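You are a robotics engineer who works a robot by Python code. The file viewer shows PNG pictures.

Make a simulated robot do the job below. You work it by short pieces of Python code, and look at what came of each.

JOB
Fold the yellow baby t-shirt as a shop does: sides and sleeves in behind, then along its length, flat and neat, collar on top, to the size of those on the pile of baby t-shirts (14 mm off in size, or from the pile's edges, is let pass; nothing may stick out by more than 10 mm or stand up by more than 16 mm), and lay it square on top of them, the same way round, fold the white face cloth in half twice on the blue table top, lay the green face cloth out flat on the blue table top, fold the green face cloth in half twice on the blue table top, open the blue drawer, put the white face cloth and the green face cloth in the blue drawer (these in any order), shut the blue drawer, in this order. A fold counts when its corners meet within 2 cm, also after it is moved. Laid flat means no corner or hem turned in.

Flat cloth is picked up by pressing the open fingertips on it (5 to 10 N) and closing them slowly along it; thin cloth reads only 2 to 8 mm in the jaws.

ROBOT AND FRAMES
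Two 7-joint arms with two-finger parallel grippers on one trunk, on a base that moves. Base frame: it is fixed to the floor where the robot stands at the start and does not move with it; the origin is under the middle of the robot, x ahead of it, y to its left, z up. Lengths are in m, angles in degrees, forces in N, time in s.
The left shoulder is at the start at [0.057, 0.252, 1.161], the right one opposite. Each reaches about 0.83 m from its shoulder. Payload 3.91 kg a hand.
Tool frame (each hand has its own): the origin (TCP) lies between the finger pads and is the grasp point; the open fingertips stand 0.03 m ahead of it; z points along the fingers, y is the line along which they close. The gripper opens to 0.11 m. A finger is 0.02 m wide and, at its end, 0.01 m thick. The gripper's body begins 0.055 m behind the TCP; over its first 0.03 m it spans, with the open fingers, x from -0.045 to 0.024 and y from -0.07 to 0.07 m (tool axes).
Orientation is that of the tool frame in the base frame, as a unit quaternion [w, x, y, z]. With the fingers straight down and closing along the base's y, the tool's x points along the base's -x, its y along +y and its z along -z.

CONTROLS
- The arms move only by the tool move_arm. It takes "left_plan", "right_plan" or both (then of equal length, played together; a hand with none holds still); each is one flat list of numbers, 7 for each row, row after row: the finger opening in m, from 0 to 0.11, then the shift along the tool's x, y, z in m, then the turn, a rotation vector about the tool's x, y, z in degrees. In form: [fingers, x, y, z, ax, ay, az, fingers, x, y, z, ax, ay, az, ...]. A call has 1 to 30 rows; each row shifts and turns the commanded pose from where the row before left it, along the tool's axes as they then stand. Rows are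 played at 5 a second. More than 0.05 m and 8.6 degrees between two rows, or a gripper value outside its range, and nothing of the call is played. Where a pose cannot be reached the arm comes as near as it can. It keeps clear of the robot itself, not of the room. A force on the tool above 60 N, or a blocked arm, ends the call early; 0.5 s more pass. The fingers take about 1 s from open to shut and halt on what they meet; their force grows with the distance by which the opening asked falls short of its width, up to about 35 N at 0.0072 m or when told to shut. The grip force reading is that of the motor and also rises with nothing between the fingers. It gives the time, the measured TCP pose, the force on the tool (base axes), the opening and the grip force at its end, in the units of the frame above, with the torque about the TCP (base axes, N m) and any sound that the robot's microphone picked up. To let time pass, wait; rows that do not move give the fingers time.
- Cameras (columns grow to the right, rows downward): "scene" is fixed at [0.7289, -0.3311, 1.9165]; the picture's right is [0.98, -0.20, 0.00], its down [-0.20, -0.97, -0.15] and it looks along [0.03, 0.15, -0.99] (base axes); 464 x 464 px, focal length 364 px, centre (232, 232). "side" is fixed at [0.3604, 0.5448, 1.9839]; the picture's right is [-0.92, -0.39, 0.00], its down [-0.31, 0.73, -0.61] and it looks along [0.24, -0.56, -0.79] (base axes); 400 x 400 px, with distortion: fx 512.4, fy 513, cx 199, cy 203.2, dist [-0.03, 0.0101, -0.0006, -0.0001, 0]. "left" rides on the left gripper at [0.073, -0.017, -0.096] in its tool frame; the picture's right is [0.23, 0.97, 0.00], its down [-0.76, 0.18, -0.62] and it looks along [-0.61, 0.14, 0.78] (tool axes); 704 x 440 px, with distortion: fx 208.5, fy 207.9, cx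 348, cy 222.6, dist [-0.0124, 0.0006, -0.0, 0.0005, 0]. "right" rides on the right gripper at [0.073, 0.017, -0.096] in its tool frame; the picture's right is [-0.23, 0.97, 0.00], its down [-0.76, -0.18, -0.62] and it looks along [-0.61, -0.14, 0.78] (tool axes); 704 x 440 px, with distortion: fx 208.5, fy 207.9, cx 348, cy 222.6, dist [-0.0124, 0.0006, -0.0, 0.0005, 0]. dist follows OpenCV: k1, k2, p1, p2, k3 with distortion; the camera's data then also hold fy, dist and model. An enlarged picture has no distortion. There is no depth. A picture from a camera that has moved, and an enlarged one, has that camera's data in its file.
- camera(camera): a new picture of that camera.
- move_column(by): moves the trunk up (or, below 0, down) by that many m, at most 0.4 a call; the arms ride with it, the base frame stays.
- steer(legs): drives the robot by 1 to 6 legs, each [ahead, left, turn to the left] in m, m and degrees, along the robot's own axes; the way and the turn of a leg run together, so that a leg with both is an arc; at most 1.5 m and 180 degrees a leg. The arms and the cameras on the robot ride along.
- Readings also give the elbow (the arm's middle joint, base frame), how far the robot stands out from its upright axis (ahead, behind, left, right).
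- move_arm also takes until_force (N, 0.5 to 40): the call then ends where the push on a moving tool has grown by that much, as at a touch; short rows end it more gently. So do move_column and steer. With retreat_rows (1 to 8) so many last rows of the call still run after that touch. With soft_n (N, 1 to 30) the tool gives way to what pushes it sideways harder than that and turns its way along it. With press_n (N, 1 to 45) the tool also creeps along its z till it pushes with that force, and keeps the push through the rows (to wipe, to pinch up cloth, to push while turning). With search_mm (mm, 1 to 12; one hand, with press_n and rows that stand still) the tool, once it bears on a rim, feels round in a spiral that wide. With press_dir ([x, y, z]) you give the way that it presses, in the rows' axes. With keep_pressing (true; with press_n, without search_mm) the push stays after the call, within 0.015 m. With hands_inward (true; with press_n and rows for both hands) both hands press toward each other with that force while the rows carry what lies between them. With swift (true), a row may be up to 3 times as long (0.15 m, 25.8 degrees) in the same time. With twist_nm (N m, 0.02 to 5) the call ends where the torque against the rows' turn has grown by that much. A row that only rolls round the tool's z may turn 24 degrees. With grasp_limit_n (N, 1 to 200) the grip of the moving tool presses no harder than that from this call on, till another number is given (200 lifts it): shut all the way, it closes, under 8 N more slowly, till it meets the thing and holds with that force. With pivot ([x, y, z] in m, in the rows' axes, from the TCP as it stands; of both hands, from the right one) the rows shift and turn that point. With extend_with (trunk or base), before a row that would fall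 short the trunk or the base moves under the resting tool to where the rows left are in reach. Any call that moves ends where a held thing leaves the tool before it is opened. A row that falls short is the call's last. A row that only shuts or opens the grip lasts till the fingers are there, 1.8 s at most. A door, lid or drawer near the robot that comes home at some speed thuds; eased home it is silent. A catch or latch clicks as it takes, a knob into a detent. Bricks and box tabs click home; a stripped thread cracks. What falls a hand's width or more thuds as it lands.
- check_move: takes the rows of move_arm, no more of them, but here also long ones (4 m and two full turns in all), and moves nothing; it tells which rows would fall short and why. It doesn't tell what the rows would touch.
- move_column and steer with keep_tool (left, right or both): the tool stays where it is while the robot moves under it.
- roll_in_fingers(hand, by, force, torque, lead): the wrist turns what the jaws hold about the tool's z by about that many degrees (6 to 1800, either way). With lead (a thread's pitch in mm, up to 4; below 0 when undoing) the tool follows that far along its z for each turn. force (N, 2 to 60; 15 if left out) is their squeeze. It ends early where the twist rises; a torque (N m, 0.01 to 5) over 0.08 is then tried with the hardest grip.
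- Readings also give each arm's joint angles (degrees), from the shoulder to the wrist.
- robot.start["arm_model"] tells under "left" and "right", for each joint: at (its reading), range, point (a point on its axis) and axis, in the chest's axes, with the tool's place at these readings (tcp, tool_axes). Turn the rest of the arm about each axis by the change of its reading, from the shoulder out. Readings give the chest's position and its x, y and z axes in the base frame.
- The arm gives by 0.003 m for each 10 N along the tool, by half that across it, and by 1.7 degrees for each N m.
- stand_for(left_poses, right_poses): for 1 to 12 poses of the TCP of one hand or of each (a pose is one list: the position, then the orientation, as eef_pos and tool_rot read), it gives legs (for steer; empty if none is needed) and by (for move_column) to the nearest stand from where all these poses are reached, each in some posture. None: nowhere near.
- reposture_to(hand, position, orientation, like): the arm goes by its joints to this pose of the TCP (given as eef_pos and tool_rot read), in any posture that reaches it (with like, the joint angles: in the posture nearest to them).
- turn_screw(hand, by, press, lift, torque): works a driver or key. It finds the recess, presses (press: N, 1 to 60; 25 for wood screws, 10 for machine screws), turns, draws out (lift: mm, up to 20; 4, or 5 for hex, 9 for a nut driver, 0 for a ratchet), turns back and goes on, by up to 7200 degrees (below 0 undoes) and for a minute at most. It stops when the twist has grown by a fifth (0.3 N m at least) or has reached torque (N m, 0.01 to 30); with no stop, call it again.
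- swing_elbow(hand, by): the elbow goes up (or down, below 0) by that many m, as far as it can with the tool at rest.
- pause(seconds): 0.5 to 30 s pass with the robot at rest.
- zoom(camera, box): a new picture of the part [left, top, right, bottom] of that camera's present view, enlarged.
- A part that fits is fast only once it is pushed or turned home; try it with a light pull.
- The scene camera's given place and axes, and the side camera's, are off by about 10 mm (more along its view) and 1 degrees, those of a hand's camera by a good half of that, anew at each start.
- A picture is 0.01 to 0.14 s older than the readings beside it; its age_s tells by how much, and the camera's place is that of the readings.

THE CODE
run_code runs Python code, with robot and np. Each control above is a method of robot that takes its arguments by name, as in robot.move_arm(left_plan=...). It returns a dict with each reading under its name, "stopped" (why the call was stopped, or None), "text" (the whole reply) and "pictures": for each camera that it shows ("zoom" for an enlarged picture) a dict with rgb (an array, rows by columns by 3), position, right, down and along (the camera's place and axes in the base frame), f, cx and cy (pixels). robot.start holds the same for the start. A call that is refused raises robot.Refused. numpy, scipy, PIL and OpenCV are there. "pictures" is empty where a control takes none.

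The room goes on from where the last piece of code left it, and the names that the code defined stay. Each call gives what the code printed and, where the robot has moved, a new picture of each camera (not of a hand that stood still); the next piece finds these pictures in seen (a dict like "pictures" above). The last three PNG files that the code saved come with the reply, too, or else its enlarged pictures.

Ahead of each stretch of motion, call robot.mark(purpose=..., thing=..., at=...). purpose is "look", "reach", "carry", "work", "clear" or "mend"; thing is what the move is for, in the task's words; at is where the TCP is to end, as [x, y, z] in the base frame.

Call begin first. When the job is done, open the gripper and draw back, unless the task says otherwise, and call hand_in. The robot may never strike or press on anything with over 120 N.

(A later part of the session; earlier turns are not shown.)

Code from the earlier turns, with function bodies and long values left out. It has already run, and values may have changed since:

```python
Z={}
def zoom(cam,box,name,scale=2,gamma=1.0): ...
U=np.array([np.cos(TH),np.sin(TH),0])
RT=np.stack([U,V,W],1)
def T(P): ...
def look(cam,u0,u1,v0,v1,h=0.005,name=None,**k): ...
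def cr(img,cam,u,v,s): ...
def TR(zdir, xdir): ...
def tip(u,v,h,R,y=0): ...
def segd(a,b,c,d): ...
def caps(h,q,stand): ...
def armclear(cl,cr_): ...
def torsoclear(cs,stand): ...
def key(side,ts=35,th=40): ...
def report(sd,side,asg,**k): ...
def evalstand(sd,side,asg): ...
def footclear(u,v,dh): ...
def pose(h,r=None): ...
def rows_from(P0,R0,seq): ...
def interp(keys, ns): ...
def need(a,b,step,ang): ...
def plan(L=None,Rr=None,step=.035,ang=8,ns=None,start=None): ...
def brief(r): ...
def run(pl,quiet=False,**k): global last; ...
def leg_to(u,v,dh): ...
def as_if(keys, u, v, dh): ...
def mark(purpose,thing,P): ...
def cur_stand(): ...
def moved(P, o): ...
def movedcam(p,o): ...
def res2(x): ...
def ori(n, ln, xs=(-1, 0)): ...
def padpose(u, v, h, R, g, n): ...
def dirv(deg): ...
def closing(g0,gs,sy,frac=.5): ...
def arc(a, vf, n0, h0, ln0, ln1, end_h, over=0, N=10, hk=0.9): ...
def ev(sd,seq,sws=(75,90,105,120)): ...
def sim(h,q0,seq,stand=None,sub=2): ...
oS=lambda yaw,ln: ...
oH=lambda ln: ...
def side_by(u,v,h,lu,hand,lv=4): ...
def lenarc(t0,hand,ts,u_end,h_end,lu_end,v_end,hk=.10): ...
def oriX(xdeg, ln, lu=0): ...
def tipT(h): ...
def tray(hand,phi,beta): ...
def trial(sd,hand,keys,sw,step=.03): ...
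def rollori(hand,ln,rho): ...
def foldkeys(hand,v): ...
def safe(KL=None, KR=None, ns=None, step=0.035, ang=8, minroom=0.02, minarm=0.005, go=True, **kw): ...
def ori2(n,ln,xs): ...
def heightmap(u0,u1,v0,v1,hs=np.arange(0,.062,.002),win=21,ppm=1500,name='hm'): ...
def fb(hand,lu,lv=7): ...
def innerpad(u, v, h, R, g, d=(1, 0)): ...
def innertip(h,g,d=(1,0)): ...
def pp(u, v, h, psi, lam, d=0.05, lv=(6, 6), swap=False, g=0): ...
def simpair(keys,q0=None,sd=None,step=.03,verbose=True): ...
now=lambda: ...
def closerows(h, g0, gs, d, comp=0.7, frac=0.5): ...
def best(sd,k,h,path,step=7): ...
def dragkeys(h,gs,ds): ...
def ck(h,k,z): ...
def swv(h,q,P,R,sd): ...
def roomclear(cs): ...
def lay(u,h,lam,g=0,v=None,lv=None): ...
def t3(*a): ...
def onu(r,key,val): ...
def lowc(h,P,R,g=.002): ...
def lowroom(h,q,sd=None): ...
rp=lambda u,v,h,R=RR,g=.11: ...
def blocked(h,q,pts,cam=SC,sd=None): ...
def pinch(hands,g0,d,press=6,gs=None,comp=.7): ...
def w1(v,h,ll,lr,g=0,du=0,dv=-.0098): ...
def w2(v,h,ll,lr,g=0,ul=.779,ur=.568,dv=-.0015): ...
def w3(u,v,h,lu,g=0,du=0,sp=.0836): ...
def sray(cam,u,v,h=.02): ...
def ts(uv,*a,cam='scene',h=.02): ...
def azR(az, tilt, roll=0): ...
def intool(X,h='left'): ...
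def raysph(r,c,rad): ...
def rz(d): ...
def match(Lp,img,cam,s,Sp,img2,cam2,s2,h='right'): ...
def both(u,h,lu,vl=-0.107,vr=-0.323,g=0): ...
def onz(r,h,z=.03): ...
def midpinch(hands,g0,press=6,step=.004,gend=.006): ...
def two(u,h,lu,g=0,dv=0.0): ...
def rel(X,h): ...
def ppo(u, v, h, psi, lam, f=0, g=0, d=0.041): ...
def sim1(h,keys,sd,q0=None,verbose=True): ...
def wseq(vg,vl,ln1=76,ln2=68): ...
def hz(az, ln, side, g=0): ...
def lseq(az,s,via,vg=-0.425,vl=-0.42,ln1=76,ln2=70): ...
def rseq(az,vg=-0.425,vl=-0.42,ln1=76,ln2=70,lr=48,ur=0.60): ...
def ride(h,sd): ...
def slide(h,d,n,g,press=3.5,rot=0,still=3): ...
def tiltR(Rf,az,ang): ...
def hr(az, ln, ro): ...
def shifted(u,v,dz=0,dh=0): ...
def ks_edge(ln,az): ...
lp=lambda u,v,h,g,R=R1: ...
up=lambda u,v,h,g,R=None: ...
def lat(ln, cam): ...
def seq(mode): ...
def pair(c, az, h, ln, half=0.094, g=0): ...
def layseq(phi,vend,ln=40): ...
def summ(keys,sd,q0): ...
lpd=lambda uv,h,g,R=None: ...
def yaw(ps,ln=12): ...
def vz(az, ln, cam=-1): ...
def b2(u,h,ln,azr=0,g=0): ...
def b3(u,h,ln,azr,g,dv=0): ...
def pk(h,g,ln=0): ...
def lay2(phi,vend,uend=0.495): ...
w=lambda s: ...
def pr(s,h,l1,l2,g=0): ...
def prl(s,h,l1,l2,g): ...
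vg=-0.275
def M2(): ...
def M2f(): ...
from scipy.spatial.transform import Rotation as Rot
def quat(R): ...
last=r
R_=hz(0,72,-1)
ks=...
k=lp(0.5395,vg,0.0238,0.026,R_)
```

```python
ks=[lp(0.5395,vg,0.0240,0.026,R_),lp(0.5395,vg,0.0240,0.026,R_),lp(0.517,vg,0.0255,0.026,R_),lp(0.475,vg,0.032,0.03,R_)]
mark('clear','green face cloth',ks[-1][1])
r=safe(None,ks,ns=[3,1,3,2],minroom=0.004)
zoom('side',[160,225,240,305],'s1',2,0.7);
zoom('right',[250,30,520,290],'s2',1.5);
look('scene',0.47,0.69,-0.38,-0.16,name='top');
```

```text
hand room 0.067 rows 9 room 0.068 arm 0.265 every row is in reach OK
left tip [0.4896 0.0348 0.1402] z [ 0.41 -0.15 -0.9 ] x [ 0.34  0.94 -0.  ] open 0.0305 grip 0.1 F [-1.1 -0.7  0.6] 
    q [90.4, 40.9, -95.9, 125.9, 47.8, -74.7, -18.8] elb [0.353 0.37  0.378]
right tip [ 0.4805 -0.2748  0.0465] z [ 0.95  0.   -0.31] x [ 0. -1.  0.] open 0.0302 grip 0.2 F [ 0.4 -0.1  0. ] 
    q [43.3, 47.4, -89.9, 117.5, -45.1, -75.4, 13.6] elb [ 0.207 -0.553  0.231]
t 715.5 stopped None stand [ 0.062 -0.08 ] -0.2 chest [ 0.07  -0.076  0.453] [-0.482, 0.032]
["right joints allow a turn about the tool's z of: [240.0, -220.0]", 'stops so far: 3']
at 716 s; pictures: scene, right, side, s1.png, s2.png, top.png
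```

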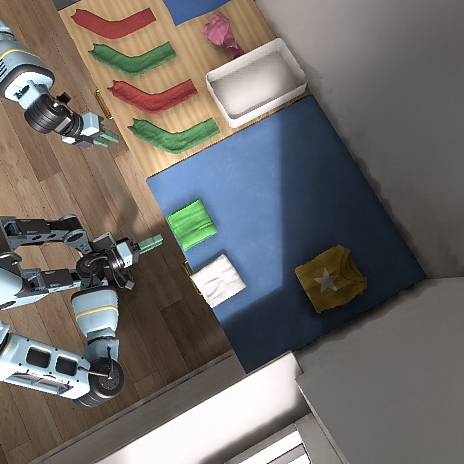

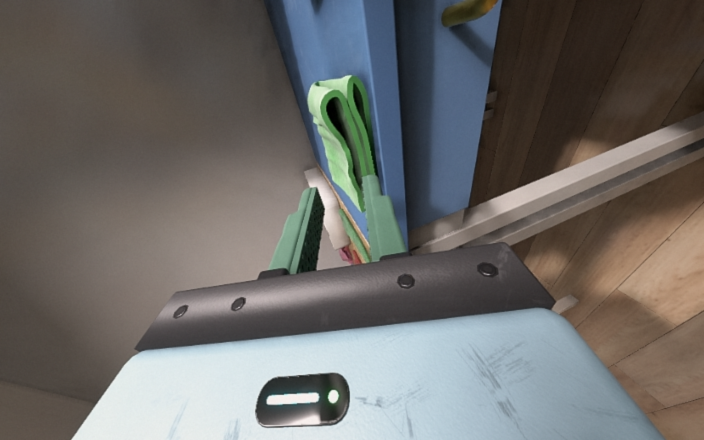

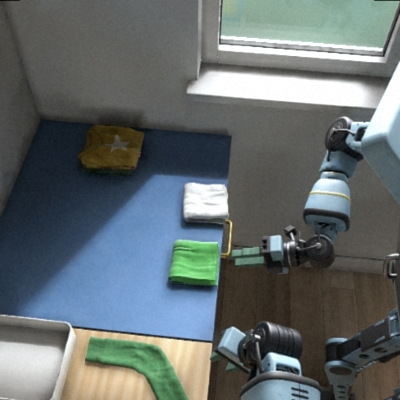

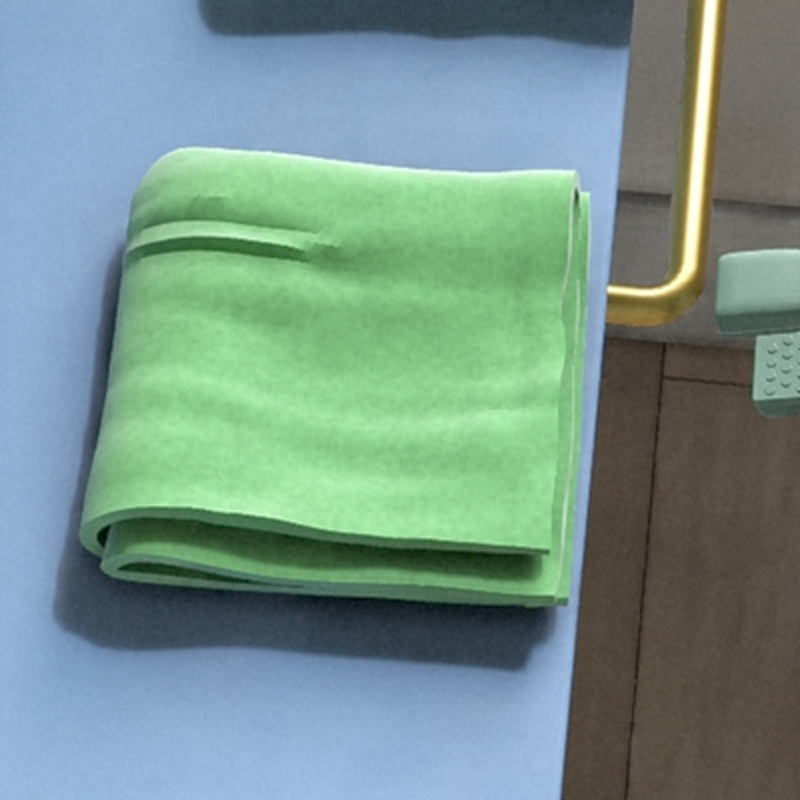

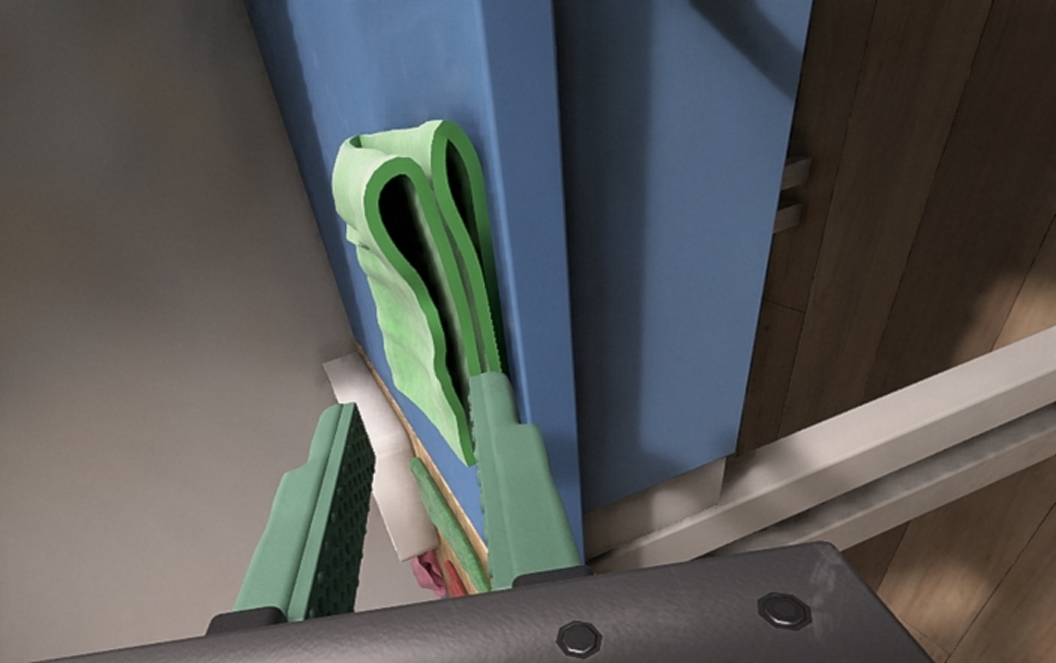

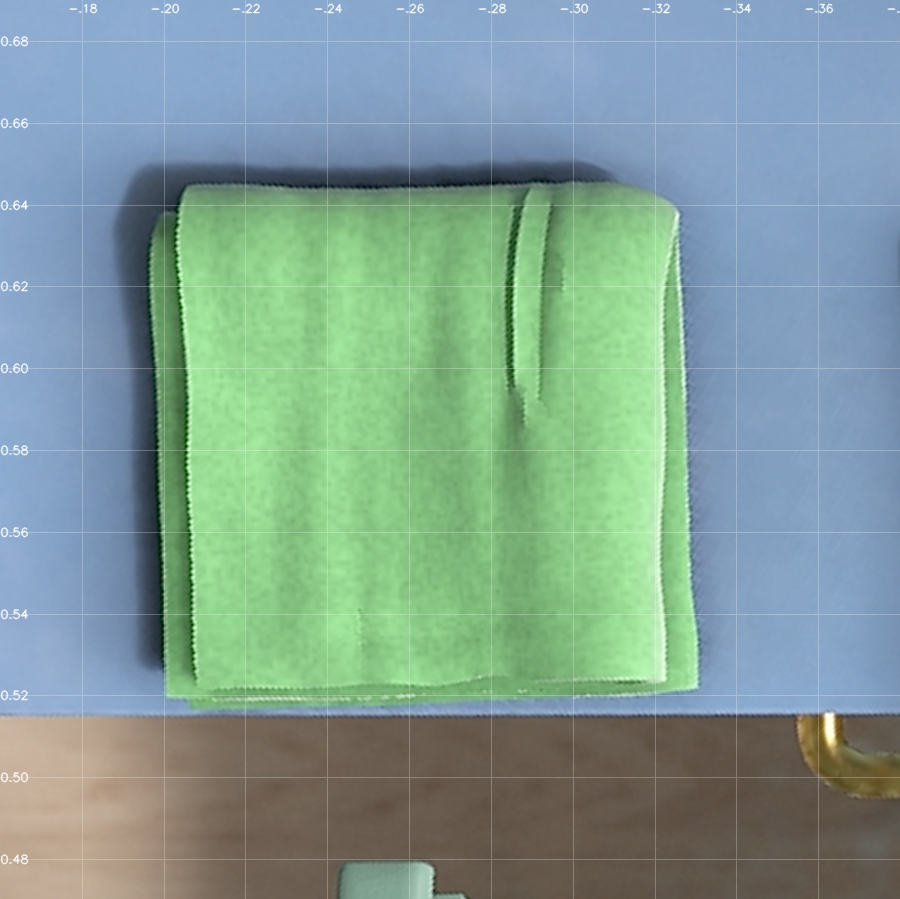

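```python
print('D',ts((0.522,-0.208),('s1','side',549,550,2),h=0.005))
print('C',ts((0.5195,-0.2005),('s1','side',552,596,2),h=0.005))
print('B',ts((0.5172,-0.2065),('s1','side',568,600,2),h=0.005))
print(last['text'])
zoom('side',[205,205,255,265],'s3',2,0.7);
look('scene',0.44,0.58,-0.49,-0.33,h=-0.075,name='top2');
```

```text
D (array([ 0.5239, -0.2133,  0.0245]), array([0.0005, 0.0005]))
C (array([ 0.5215, -0.2039,  0.0176]), array([0.0011, 0.0011]))
B (array([ 0.518 , -0.2076,  0.0091]), array([0.0005, 0.0005]))
time: 715.5
left_eef_pos: [0.4456, 0.1756, 0.948]
left_tool_rot: [0.163, 0.708, 0.67, 0.153]
left_contact_force: [-0.8, -1.0, 0.6]
left_torque: [0.11, -0.05, 0.06]
left_opening: 0.0305
left_grip_force: 0.1
left_joint angles: [90.4, 40.9, -95.9, 125.9, 47.8, -74.7, -18.8]
left_elbow: [0.2311, 0.456, 1.1588]
right_eef_pos: [0.5121, -0.1325, 0.8366]
right_tool_rot: [-0.471, 0.651, -0.481, 0.351]
right_contact_force: [0.4, 0.0, 0.0]
right_torque: [0.0, 0.03, 0.01]
right_opening: 0.0302
right_grip_force: 0.2
right_joint angles: [43.3, 47.4, -89.9, 117.5, -45.1, -75.4, 13.6]
right_elbow: [0.3579, -0.4699, 1.0121]
right joints allow a turn about the tool's z of: [240.0, -220.0]
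trunk travel left (down, up): [-0.482, 0.032]
robot x, y, heading: [0.0826, -0.0585, 16.6]
stands out: [0.46, 0.28, 0.51, 0.54]
chest position: [0.0893, -0.0528, 1.2342]
chest axes: [[0.9268, 0.2768, -0.2536], [-0.2862, 0.9582, 0.0], [0.243, 0.0726, 0.9673]]
stops so far: 3
at 716 s; pictures: s3.png, top2.png
```

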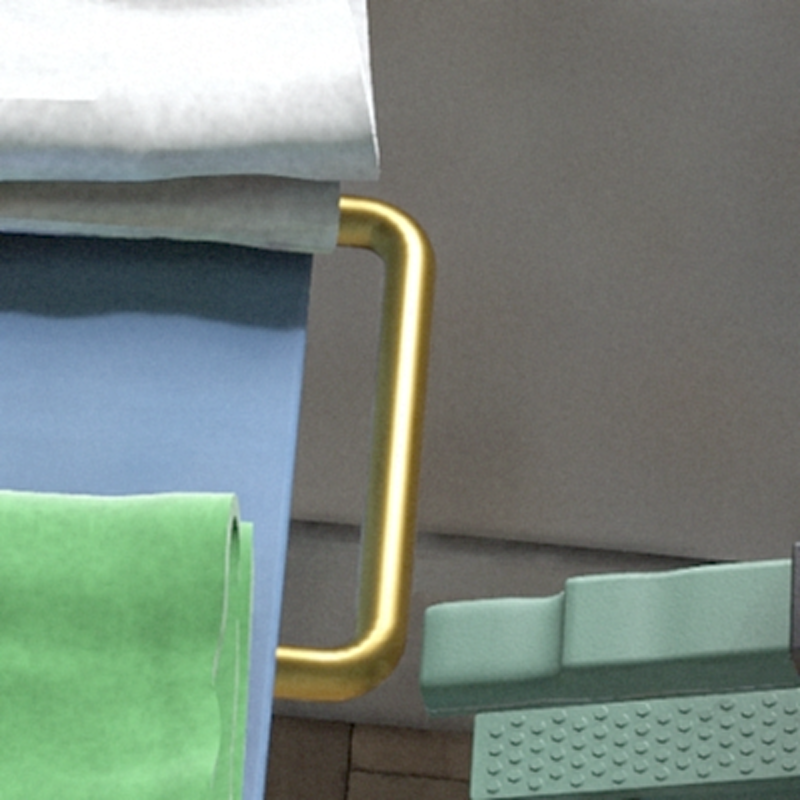

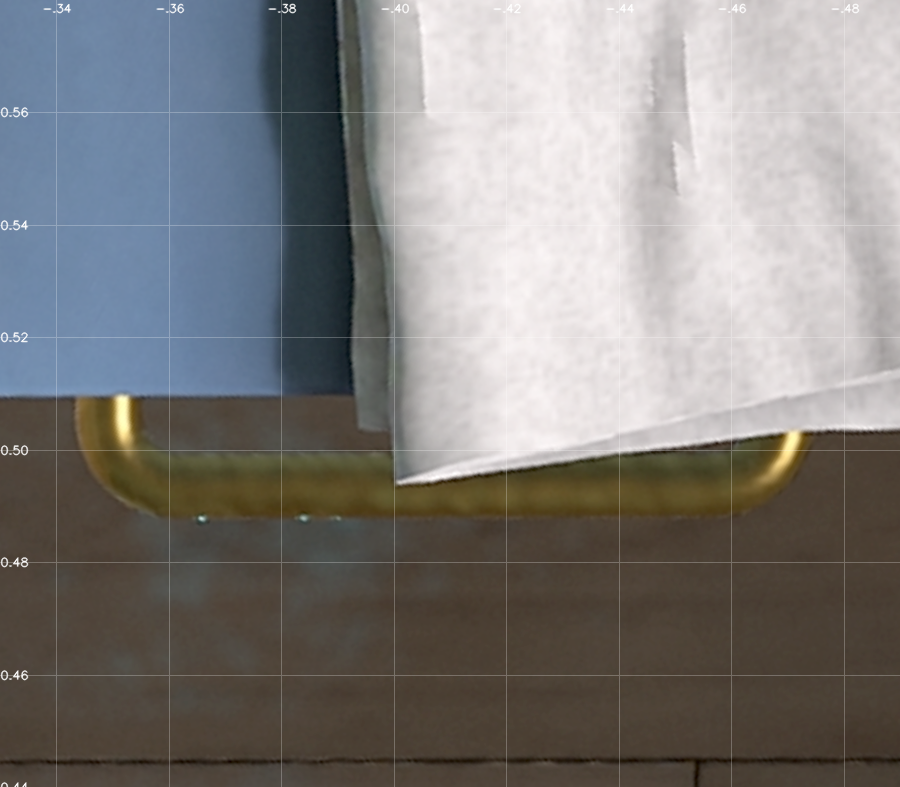

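```python
zoom('right',[420,0,520,100],'s4',1.5);
print('left bend',ts((0.4975,-0.3525),('s3','side',374,664,2),h=-0.075))
print('right bend',ts((0.4975,-0.4655),('s3','side',399,232,2),h=-0.075))
Z['r']=seen['right']
print('front bottom-left corner', onu(cr('r','right',469,207,1),'u',0.538), onu(cr('r','right',469,207,1),'v',-0.15))
print('lip bottom', onu(cr('r','right',405,150,1),'u',0.516),'lip top', onu(cr('r','right',383,150,1),'u',0.516))
print('front bottom edge', onu(cr('r','right',500,20,1),'u',0.538),onu(cr('r','right',482,120,1),'u',0.538))
```

```text
left bend (array([ 0.4965, -0.3523, -0.077 ]), array([0.0008, 0.0008]))
right bend (array([ 0.4978, -0.4654, -0.0765]), array([0.0004, 0.0004]))
front bottom-left corner [ 0.538  -0.1558 -0.1272] [ 0.5436 -0.15   -0.1332]
lip bottom [ 0.516  -0.2749 -0.0227] lip top [ 0.516  -0.2814 -0.0022]
front bottom edge [ 0.538  -0.3462 -0.1287] [ 0.538  -0.2685 -0.1259]
at 716 s; pictures: s4.png
```

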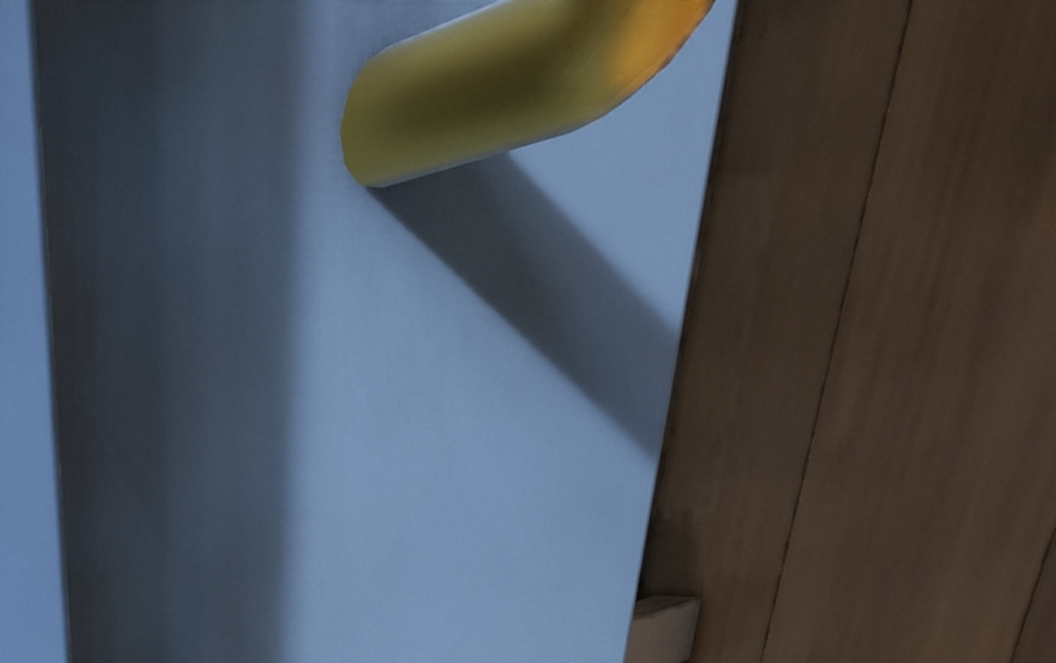

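```python
print('post base',onu(cr('s4','right',368,132,1.5),'h',-0.077),onu(cr('s4','right',368,132,1.5),'v',-0.349))
def ry(a): return Rot.from_euler('y',a,degrees=True).as_matrix()
HB=np.array([0.495,-0.415,-0.076])   # told frame of the right hand
def hk(g,du,R,back=0.0,dh=0,depth=0.016):
    z=RT.T@R[:,2]; p=HB+np.array([du,0,dh])+(depth-back)*z
    return (g,*tip(*p,R))
for (su,dz) in[(0.062,0),(0.0,0),(0.0,-0.06)]:
  for ln,yw in[(55,0),(55,15),(55,-15)]:
    sd=shifted(su,-0.08,dz);R=hz(0,ln,-1)@ry(yw)
    print('stand',su,dz,'lean',ln,'yaw',yw,'z',(RT.T@R[:,2]).round(2))
    ks=[ride('right',sd),hk(0.04,0,R,0.05),hk(0.04,0,R),hk(0,-0.15,R),hk(0,-0.25,R),hk(0,-0.33,R)]
    sim1('right',ks,sd)
```

```text
post base [ 0.5398 -0.3557 -0.077 ] [ 0.4059 -0.349   0.0283]
stand 0.062 0 lean 55 yaw 0 z [ 0.82  0.   -0.57]
1 n 6 err 0.000 room 0.077 torso 0.137 [ 44  62 -92 105 -37 -51  26] elb [ 0.179 -0.607  0.286]
2 n 2 err 0.000 room 0.081 torso 0.170 [ 46  55 -91  94 -36 -45  28] elb [ 0.2   -0.585  0.265]
3 n 6 err 0.000 room 0.069 torso 0.165 [ 31  63 -96 108 -52 -61  36] elb [ 0.138 -0.611  0.276]
4 n 4 err 0.000 room 0.066 torso 0.147 [  22   64 -101  110  -63  -71   41] elb [ 0.105 -0.614  0.275]
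5 n 3 err 0.000 room 0.065 torso 0.149 [  14   62 -105  108  -70  -80   45] elb [ 0.079 -0.609  0.267]
stand 0.062 0 lean 55 yaw 15 z [ 0.79 -0.26 -0.55]
1 n 6 err 0.000 room 0.081 torso 0.132 [ 42  53 -89 106 -28 -71  16] elb [ 0.192 -0.576  0.248]
2 n 2 err 0.000 room 0.093 torso 0.158 [ 44  49 -88  94 -27 -64  18] elb [ 0.208 -0.56   0.238]
3 n 5 err 0.000 room 0.074 torso 0.125 [ 30  56 -94 108 -41 -78  26] elb [ 0.145 -0.587  0.244]
4 n 4 err 0.000 room 0.070 torso 0.098 [ 21  57 -99 111 -51 -87  32] elb [ 0.107 -0.591  0.243]
5 n 3 err 0.000 room 0.070 torso 0.101 [  13   56 -103  109  -59  -94   37] elb [ 0.076 -0.586  0.236]
stand 0.062 0 lean 55 yaw -15 z [ 0.79  0.26 -0.55]
1 n 7 err 0.000 room 0.077 torso 0.140 [ 44  67 -92  99 -60 -31  50] elb [ 0.168 -0.622  0.309]
2 n 2 err 0.000 room 0.081 torso 0.177 [ 46  59 -91  89 -61 -28  52] elb [ 0.193 -0.598  0.279]
3 n 5 err 0.000 room 0.075 torso 0.178 [ 32  67 -96 103 -71 -45  54] elb [ 0.134 -0.624  0.299]
4 n 4 err 0.000 room 0.074 torso 0.191 [  23   69 -101  106  -80  -57   56] elb [ 0.105 -0.628  0.3  ]
5 n 3 err 0.000 room 0.070 torso 0.190 [  15   67 -105  104  -86  -68   57] elb [ 0.082 -0.623  0.292]
stand 0.0 0 lean 55 yaw 0 z [ 0.82  0.   -0.57]
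1 n 6 err 0.000 room 0.081 torso 0.147 [ 49  57 -90  98 -30 -45  23] elb [ 0.144 -0.592  0.279]
2 n 2 err 0.000 room 0.093 torso 0.160 [ 51  50 -89  85 -31 -39  24] elb [ 0.167 -0.565  0.258]
3 n 6 err 0.000 room 0.073 torso 0.162 [ 37  61 -92 104 -45 -54  32] elb [ 0.098 -0.603  0.272]
4 n 4 err 0.000 room 0.068 torso 0.153 [ 27  64 -96 109 -56 -64  37] elb [ 0.061 -0.613  0.277]
5 n 3 err 0.000 room 0.066 torso 0.147 [  19   64 -100  110  -65  -73   42] elb [ 0.035 -0.614  0.274]
stand 0.0 0 lean 55 yaw 15 z [ 0.79 -0.26 -0.55]
1 n 6 err 0.000 room 0.089 torso 0.142 [ 47  49 -87  97 -22 -65  13] elb [ 0.158 -0.559  0.245]
2 n 2 err 0.000 room 0.111 torso 0.147 [ 49  44 -86  85 -22 -57  14] elb [ 0.175 -0.539  0.235]
3 n 5 err 0.000 room 0.081 torso 0.150 [ 36  54 -91 104 -35 -72  22] elb [ 0.107 -0.579  0.243]
4 n 4 err 0.000 room 0.072 torso 0.108 [ 27  57 -95 110 -45 -81  28] elb [ 0.068 -0.59   0.244]
5 n 3 err 0.000 room 0.070 torso 0.098 [ 19  57 -99 111 -53 -88  33] elb [ 0.038 -0.591  0.242]
stand 0.0 0 lean 55 yaw -15 z [ 0.79  0.26 -0.55]
1 n 7 err 0.000 room 0.080 torso 0.150 [ 49  61 -89  91 -56 -23  48] elb [ 0.131 -0.607  0.295]
2 n 2 err 0.000 room 0.087 torso 0.166 [ 49  53 -87  79 -60 -19  52] elb [ 0.156 -0.576  0.265]
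3 n 5 err 0.000 room 0.074 torso 0.168 [ 36  65 -91  99 -66 -37  52] elb [ 0.089 -0.616  0.29 ]
4 n 4 err 0.000 room 0.074 torso 0.188 [ 26  68 -95 105 -75 -49  54] elb [ 0.056 -0.627  0.3  ]
5 n 3 err 0.000 room 0.073 torso 0.192 [ 19  69 -99 106 -82 -59  56] elb [ 0.033 -0.628  0.299]
stand 0.0 -0.06 lean 55 yaw 0 z [ 0.82  0.   -0.57]
1 n 6 err 0.000 room 0.050 torso 0.144 [ 53  64 -89 109 -22 -47  14] elb [ 0.136 -0.613  0.251]
2 n 2 err 0.000 room 0.059 torso 0.174 [ 54  57 -88  98 -21 -42  15] elb [ 0.159 -0.592  0.23 ]
3 n 6 err 0.000 room 0.042 torso 0.175 [ 39  68 -91 117 -39 -56  25] elb [ 0.091 -0.626  0.249]
4 n 4 err 0.000 room 0.039 torso 0.144 [ 29  71 -97 122 -53 -66  32] elb [ 0.057 -0.634  0.257]
5 n 3 err 0.000 room 0.037 torso 0.139 [  20   71 -102  123  -64  -75   36] elb [ 0.034 -0.635  0.255]
stand 0.0 -0.06 lean 55 yaw 15 z [ 0.79 -0.26 -0.55]
1 n 5 err 0.000 room 0.065 torso 0.143 [ 50  55 -85 109 -17 -70   7] elb [ 0.156 -0.582  0.213]
2 n 2 err 0.000 room 0.080 torso 0.161 [ 52  50 -84  98 -16 -63   8] elb [ 0.171 -0.566  0.202]
3 n 5 err 0.000 room 0.052 torso 0.152 [ 38  60 -90 117 -31 -76  17] elb [ 0.105 -0.603  0.214]
4 n 4 err 0.000 room 0.042 torso 0.096 [ 28  63 -96 123 -43 -85  23] elb [ 0.067 -0.613  0.217]
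5 n 3 err 0.000 room 0.041 torso 0.086 [  20   63 -101  124  -54  -92   28] elb [ 0.039 -0.613  0.213]
stand 0.0 -0.06 lean 55 yaw -15 z [ 0.79  0.26 -0.55]
1 n 6 err 0.000 room 0.048 torso 0.152 [ 53  69 -89 103 -40 -23  33] elb [ 0.12  -0.628  0.273]
2 n 2 err 0.000 room 0.054 torso 0.180 [ 54  61 -88  92 -40 -21  33] elb [ 0.149 -0.604  0.243]
3 n 5 err 0.000 room 0.045 torso 0.182 [ 37  73 -88 112 -57 -36  42] elb [ 0.077 -0.638  0.272]
4 n 4 err 0.000 room 0.048 torso 0.197 [ 27  77 -94 118 -70 -48  48] elb [ 0.048 -0.646  0.286]
5 n 3 err 0.000 room 0.052 torso 0.183 [ 19  77 -99 119 -80 -59  51] elb [ 0.03  -0.647  0.287]
at 716 s; pictures: none, as the robot has not moved
```

```python
RH=hz(0,56,-1)
k1=hk(0.042,0,RH,0.045)
mark('reach','blue drawer handle',hk(0.042,0,RH)[1])
last=robot.steer(legs=[leg_to(0.005,-0.08,0)]); brief(last)
r=safe(None,[k1],step=0.03)
zoom('right',[230,60,500,290],'s2',1.5);
zoom('side',[200,190,280,270],'s1',2,0.7);
```

```text
left tip [0.4312 0.0365 0.1412] z [ 0.41 -0.15 -0.9 ] x [0.34 0.94 0.  ] open 0.0305 grip 0.1 F [-0.9 -0.8  0.6] 
    q [90.5, 40.9, -95.9, 125.9, 47.8, -74.7, -18.8] elb [0.294 0.372 0.379]
right tip [ 0.4233 -0.273   0.0471] z [ 0.95  0.01 -0.31] x [ 0.01 -1.    0.  ] open 0.0302 grip 0.0 F [0.3 0.1 0.6] 
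    q [43.3, 47.4, -90.0, 117.6, -45.1, -75.4, 13.6] elb [ 0.152 -0.552  0.231]
t 716.8 stopped None stand [ 0.003 -0.077] -0.1 chest [ 0.012 -0.076  0.453] [-0.483, 0.032]
['stops so far: 3']
hand room 0.089 rows 7 room 0.086 arm 0.295 every row is in reach OK
left tip [0.4323 0.0367 0.1408] z [ 0.41 -0.15 -0.9 ] x [0.34 0.94 0.  ] open 0.0305 grip 0.2 F [-1.2 -0.8  0.1] 
    q [90.5, 40.9, -95.8, 125.9, 47.8, -74.8, -18.7] elb [0.294 0.372 0.378]
right tip [ 0.4714 -0.4155 -0.0604] z [ 0.83  0.   -0.56] x [ 0. -1. -0.] open 0.0423 grip 0.1 F [ 0.4 -0.2  0.4] 
    q [47.3, 56.8, -88.5, 96.7, -32.6, -44.3, 23.9] elb [ 0.145 -0.59   0.273]
t 718.8 stopped None stand [ 0.003 -0.077] -0.1 chest [ 0.013 -0.076  0.453] [-0.483, 0.032]
["right joints allow a turn about the tool's z of: [290.0, -230.0]", 'stops so far: 3']
at 719 s; pictures: scene, right, left, side, s2.png, s1.png
```

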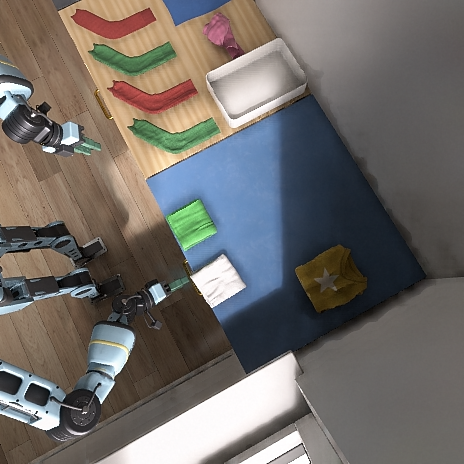

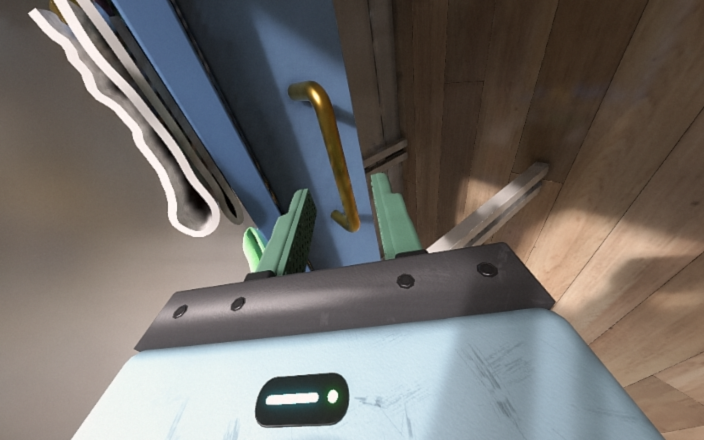

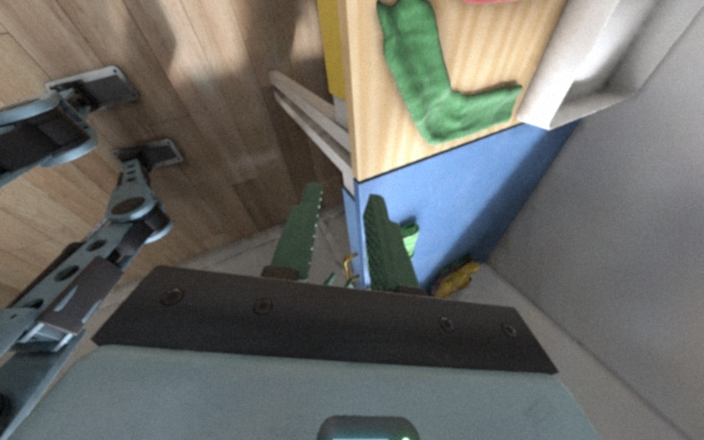

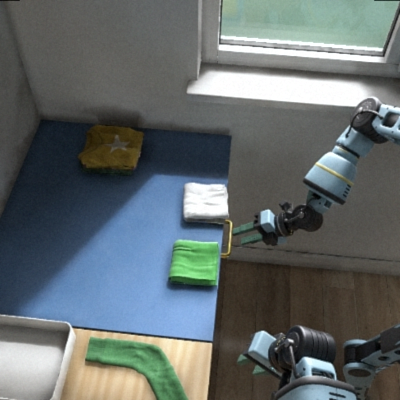

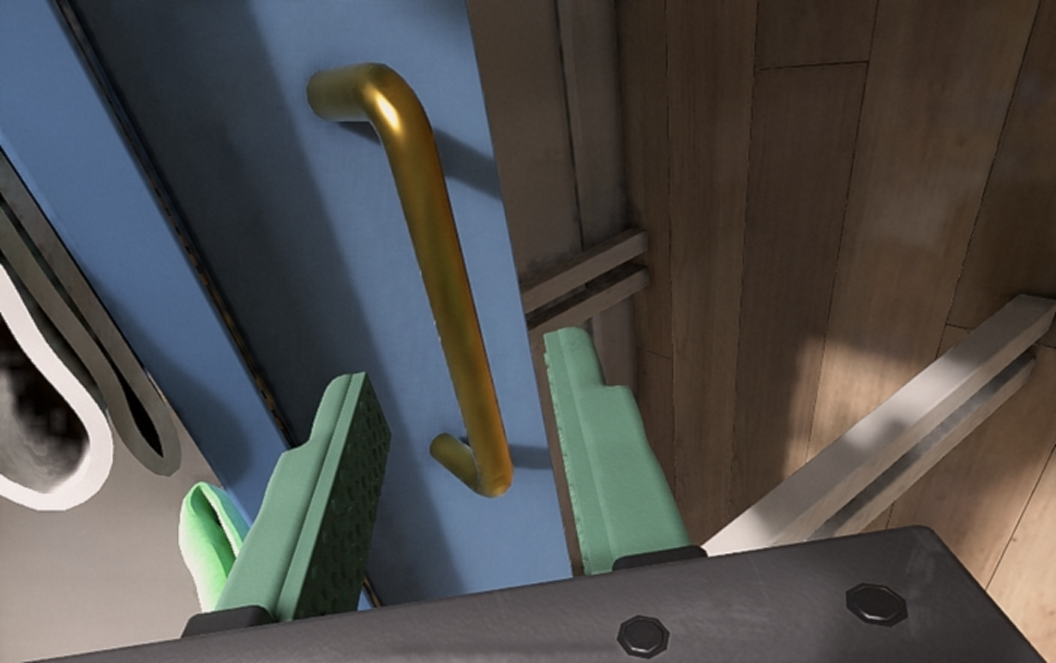

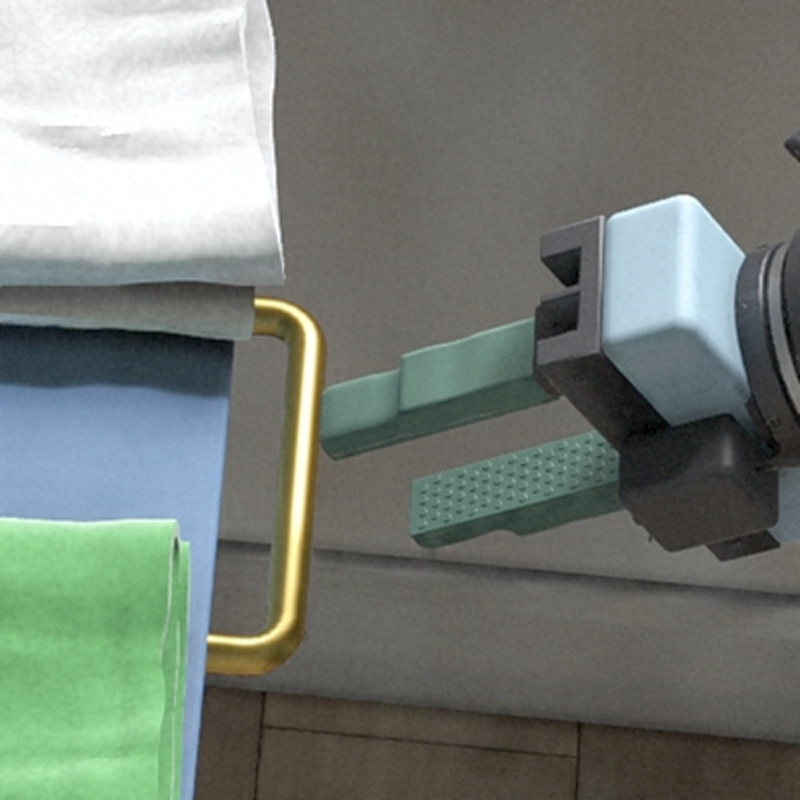

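```python
print('right bend',t3(('s2','right',392,98,1.5),('s1','side',298,322,2)))
print('left bend',t3(('s2','right',490,474,1.5),('s1','side',276,646,2)))
for p in[(413,150),(440,260),(466,350),(484,430)]:
    r_=cr('s2','right',*p,1.5);print(onu(r_,'u',0.494),onu(r_,'h',-0.077))
print('posts',onu(cr('s2','right',322,95,1.5),'h',-0.077),onu(cr('s2','right',443,447,1.5),'h',-0.077))
# where my fingertips appear
P,R=pose('right')
print('tips',t3(('s2','right',365,374,1.5),('s1','side',332,422,2)), T(P+R@np.array([0.01,0.021,0.03])),T(P+R@np.array([0.01,-0.021,0.03])))
print('lower tip',t3(('s2','right',546,333,1.5),('s1','side',413,481,2)))
```

```text
right bend (array([ 0.4998, -0.4718, -0.0782]), array([0.004, 0.004]))
left bend (array([ 0.5004, -0.357 , -0.0774]), array([0.0049, 0.0049]))
[ 0.494  -0.4646 -0.0742] [ 0.4995 -0.4637 -0.077 ]
[ 0.494  -0.4389 -0.0736] [ 0.5008 -0.4365 -0.077 ]
[ 0.494  -0.4126 -0.0741] [ 0.4997 -0.4095 -0.077 ]
[ 0.494 -0.385 -0.073] [ 0.502  -0.3791 -0.077 ]
posts [ 0.5456 -0.4773 -0.077 ] [ 0.542  -0.3527 -0.077 ]
tips (array([ 0.4891, -0.4169, -0.0461]), array([0.0057, 0.0057])) [ 0.4596 -0.4255 -0.0778] [ 0.4832 -0.4256 -0.043 ]
lower tip (array([ 0.4628, -0.42  , -0.0829]), array([0.0033, 0.0033]))
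at 719 s; pictures: none, as the robot has not moved
```

```python
HB=np.array([0.495,-0.415,-0.075])
k=hk(0.036,0,RH,depth=0.018)
r=safe(None,[k,(0,k[1],k[2]),(0,k[1],k[2])],ns=[4,1,2],minroom=0.004,grasp_limit_n=200)
print(r['right_torque'])
if 0.007<r['right_opening']<0.016 and not r['stopped']:
    P,R=pose('right')
    k2=(0,P-0.15*U,R)
    mark('work','open the blue drawer',k2[1])
    r=safe(None,[(0,P-0.012*U,R),k2],ns=[2,10],minroom=0.004,soft_n=8)
    print(r['right_torque'])
look('scene',0.25,0.70,-0.72,-0.10,h=-0.03,name='top');
```

```text
hand room 0.045 rows 7 room 0.063 arm 0.384 every row is in reach OK
left tip [0.4325 0.0365 0.1409] z [ 0.41 -0.15 -0.9 ] x [0.34 0.94 0.  ] open 0.0305 grip 0.1 F [-0.7 -0.6  0.5] 
    q [90.5, 40.9, -95.9, 125.9, 47.8, -74.7, -18.7] elb [0.294 0.372 0.379]
right tip [ 0.5097 -0.4145 -0.0856] z [ 0.83  0.   -0.56] x [ 0. -1. -0.] open 0.0118 grip 35.0 F [-1.1  0.2  0.6] 
    q [49.5, 50.3, -88.9, 84.9, -33.5, -39.4, 26.4] elb [ 0.168 -0.565  0.255]
t 721.0 stopped None stand [ 0.003 -0.077] -0.1 chest [ 0.013 -0.076  0.453] [-0.483, 0.032]
["right joints allow a turn about the tool's z of: [300.0, -230.0]", 'stops so far: 3']
[-0.07, 0.16, -0.04]
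hand room 0.051 rows 12 room 0.068 arm 0.384 every row is in reach OK
left tip [0.433  0.0366 0.1405] z [ 0.41 -0.15 -0.9 ] x [ 0.34  0.94 -0.  ] open 0.0305 grip 0.0 F [-1.1 -0.8  0.5] 
    q [90.5, 40.9, -95.9, 125.9, 47.8, -74.7, -18.8] elb [0.294 0.372 0.379]
right tip [ 0.3663 -0.414  -0.0856] z [ 0.83  0.   -0.55] x [ 0. -1.  0.] open 0.0118 grip 35.4 F [ 9.5  0.8 -1.1] 
    q [33.6, 59.9, -88.7, 102.8, -47.4, -53.6, 32.1] elb [ 0.096 -0.601  0.266]
t 723.9 stopped None stand [ 0.003 -0.077] -0.1 chest [ 0.014 -0.077  0.453] [-0.483, 0.032]
["right joints allow a turn about the tool's z of: [310.0, -220.0]", 'stops so far: 3']
[0.14, 0.02, 0.06]
at 724 s; pictures: scene, right, side, top.png
```

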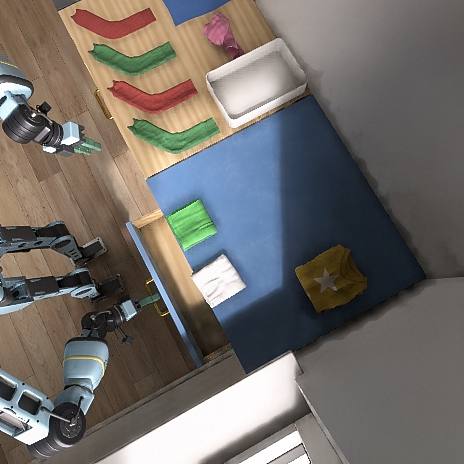

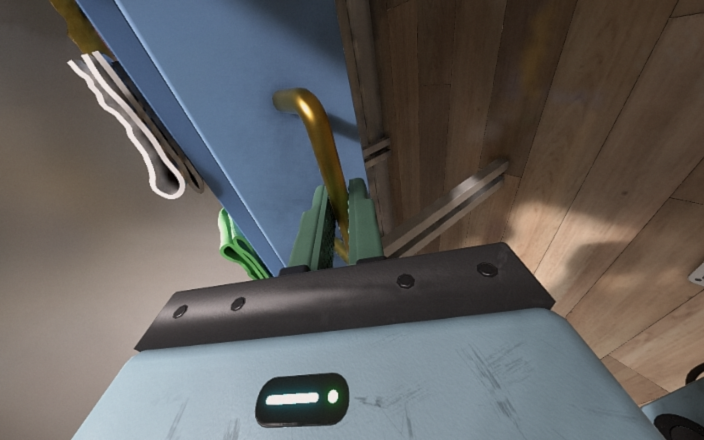

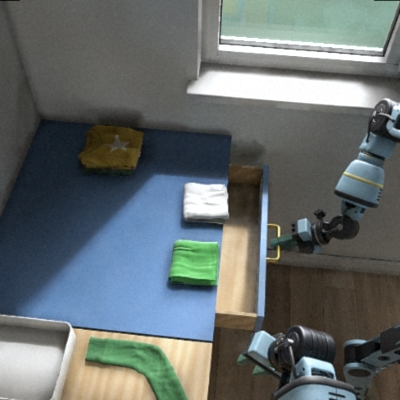

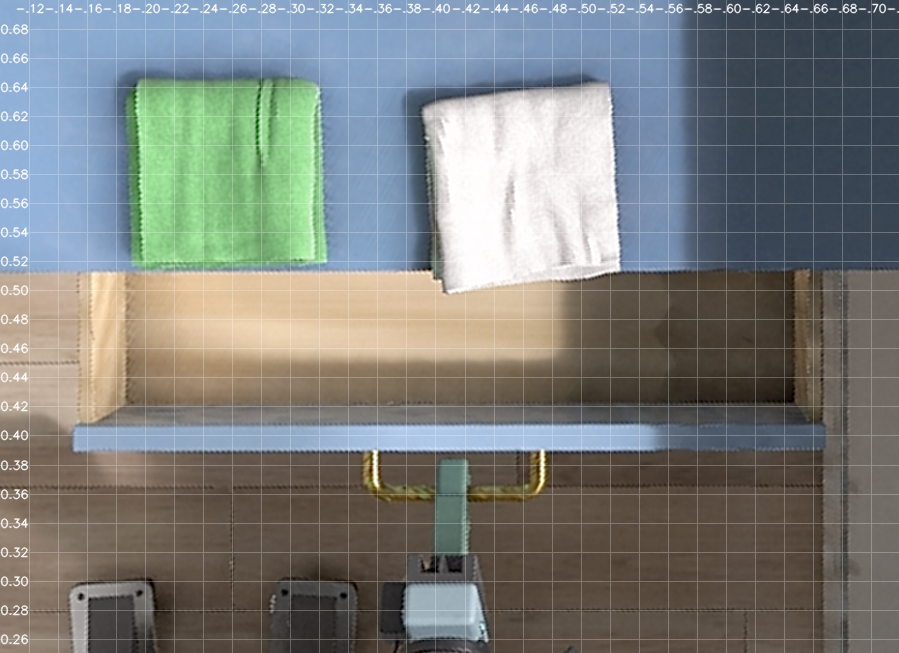

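```python
P,R=pose('right')
k2=(0,P-0.185*U,R)
mark('work','open the blue drawer',k2[1])
r=safe(None,[k2],ns=[10],minroom=0.004,soft_n=8,until_force=12)
print(r['right_torque'])
look('scene',0.12,0.70,-0.72,-0.05,h=-0.03,name='top');
```

```text
hand room 0.207 rows 10 room 0.065 arm 0.384 every row is in reach OK
left tip [0.433  0.0366 0.1403] z [ 0.41 -0.15 -0.9 ] x [ 0.34  0.94 -0.  ] open 0.0305 grip 0.0 F [-1.2 -1.   0.1] 
    q [90.4, 40.9, -95.9, 125.9, 47.8, -74.7, -18.8] elb [0.294 0.372 0.379]
right tip [ 0.1826 -0.4132 -0.0863] z [ 0.83  0.   -0.55] x [ 0. -1.  0.] open 0.0118 grip 35.3 F [10.7  2.7 -3.8] 
    q [13.0, 63.0, -93.8, 108.6, -67.7, -71.6, 41.2] elb [ 0.026 -0.612  0.271]
t 731.7 stopped None stand [ 0.003 -0.077] -0.1 chest [ 0.014 -0.077  0.453] [-0.483, 0.032]
["right joints allow a turn about the tool's z of: [130.0, -220.0]", 'stops so far: 3']
[-0.08, -0.03, 0.19]
at 732 s; pictures: scene, right, side, top.png
```

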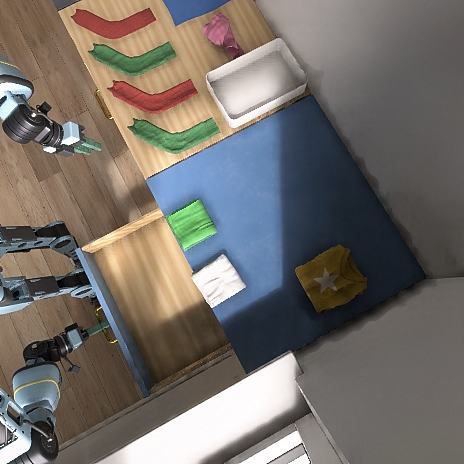

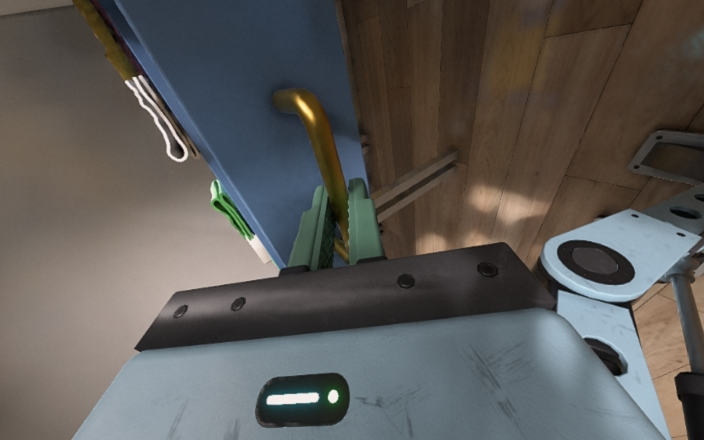

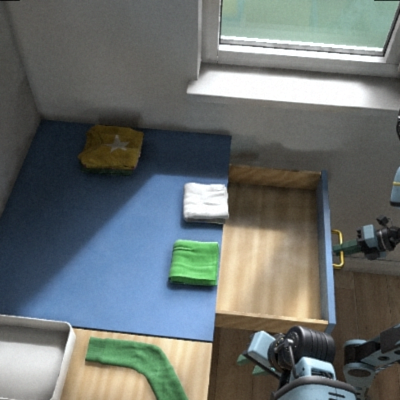

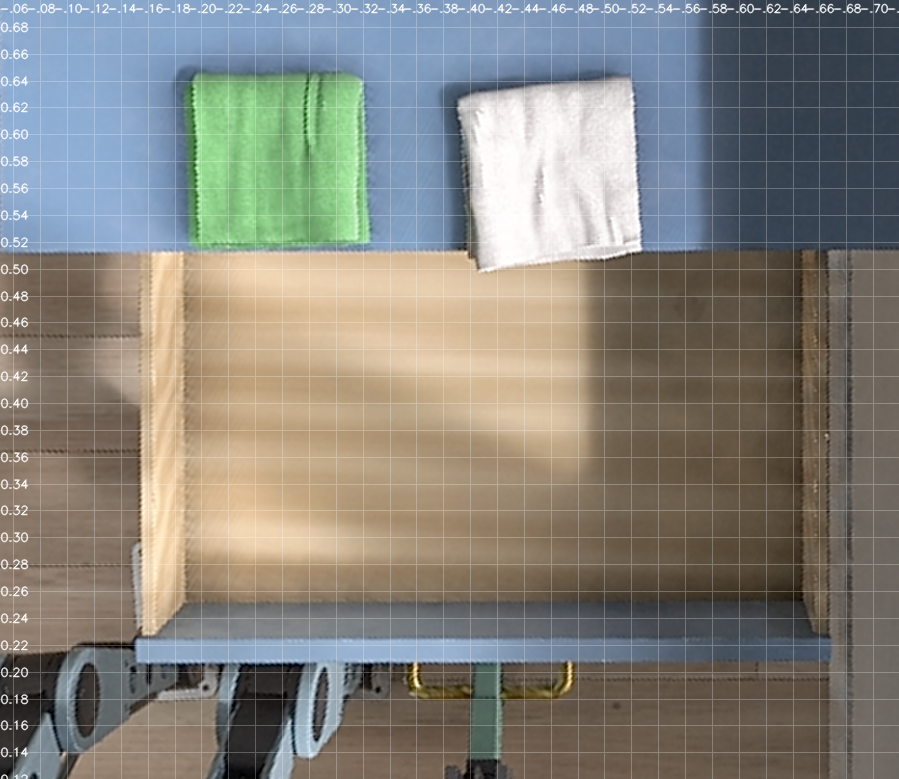

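```python
zoom('side',[215,150,345,340],'s1',2.4,0.7);
zoom('right',[120,60,210,175],'s2',1.5);
look('scene',0.48,0.66,-0.55,-0.37,h=0.015,name='top');
```

```text
at 732 s; pictures: s1.png, s2.png, top.png
```

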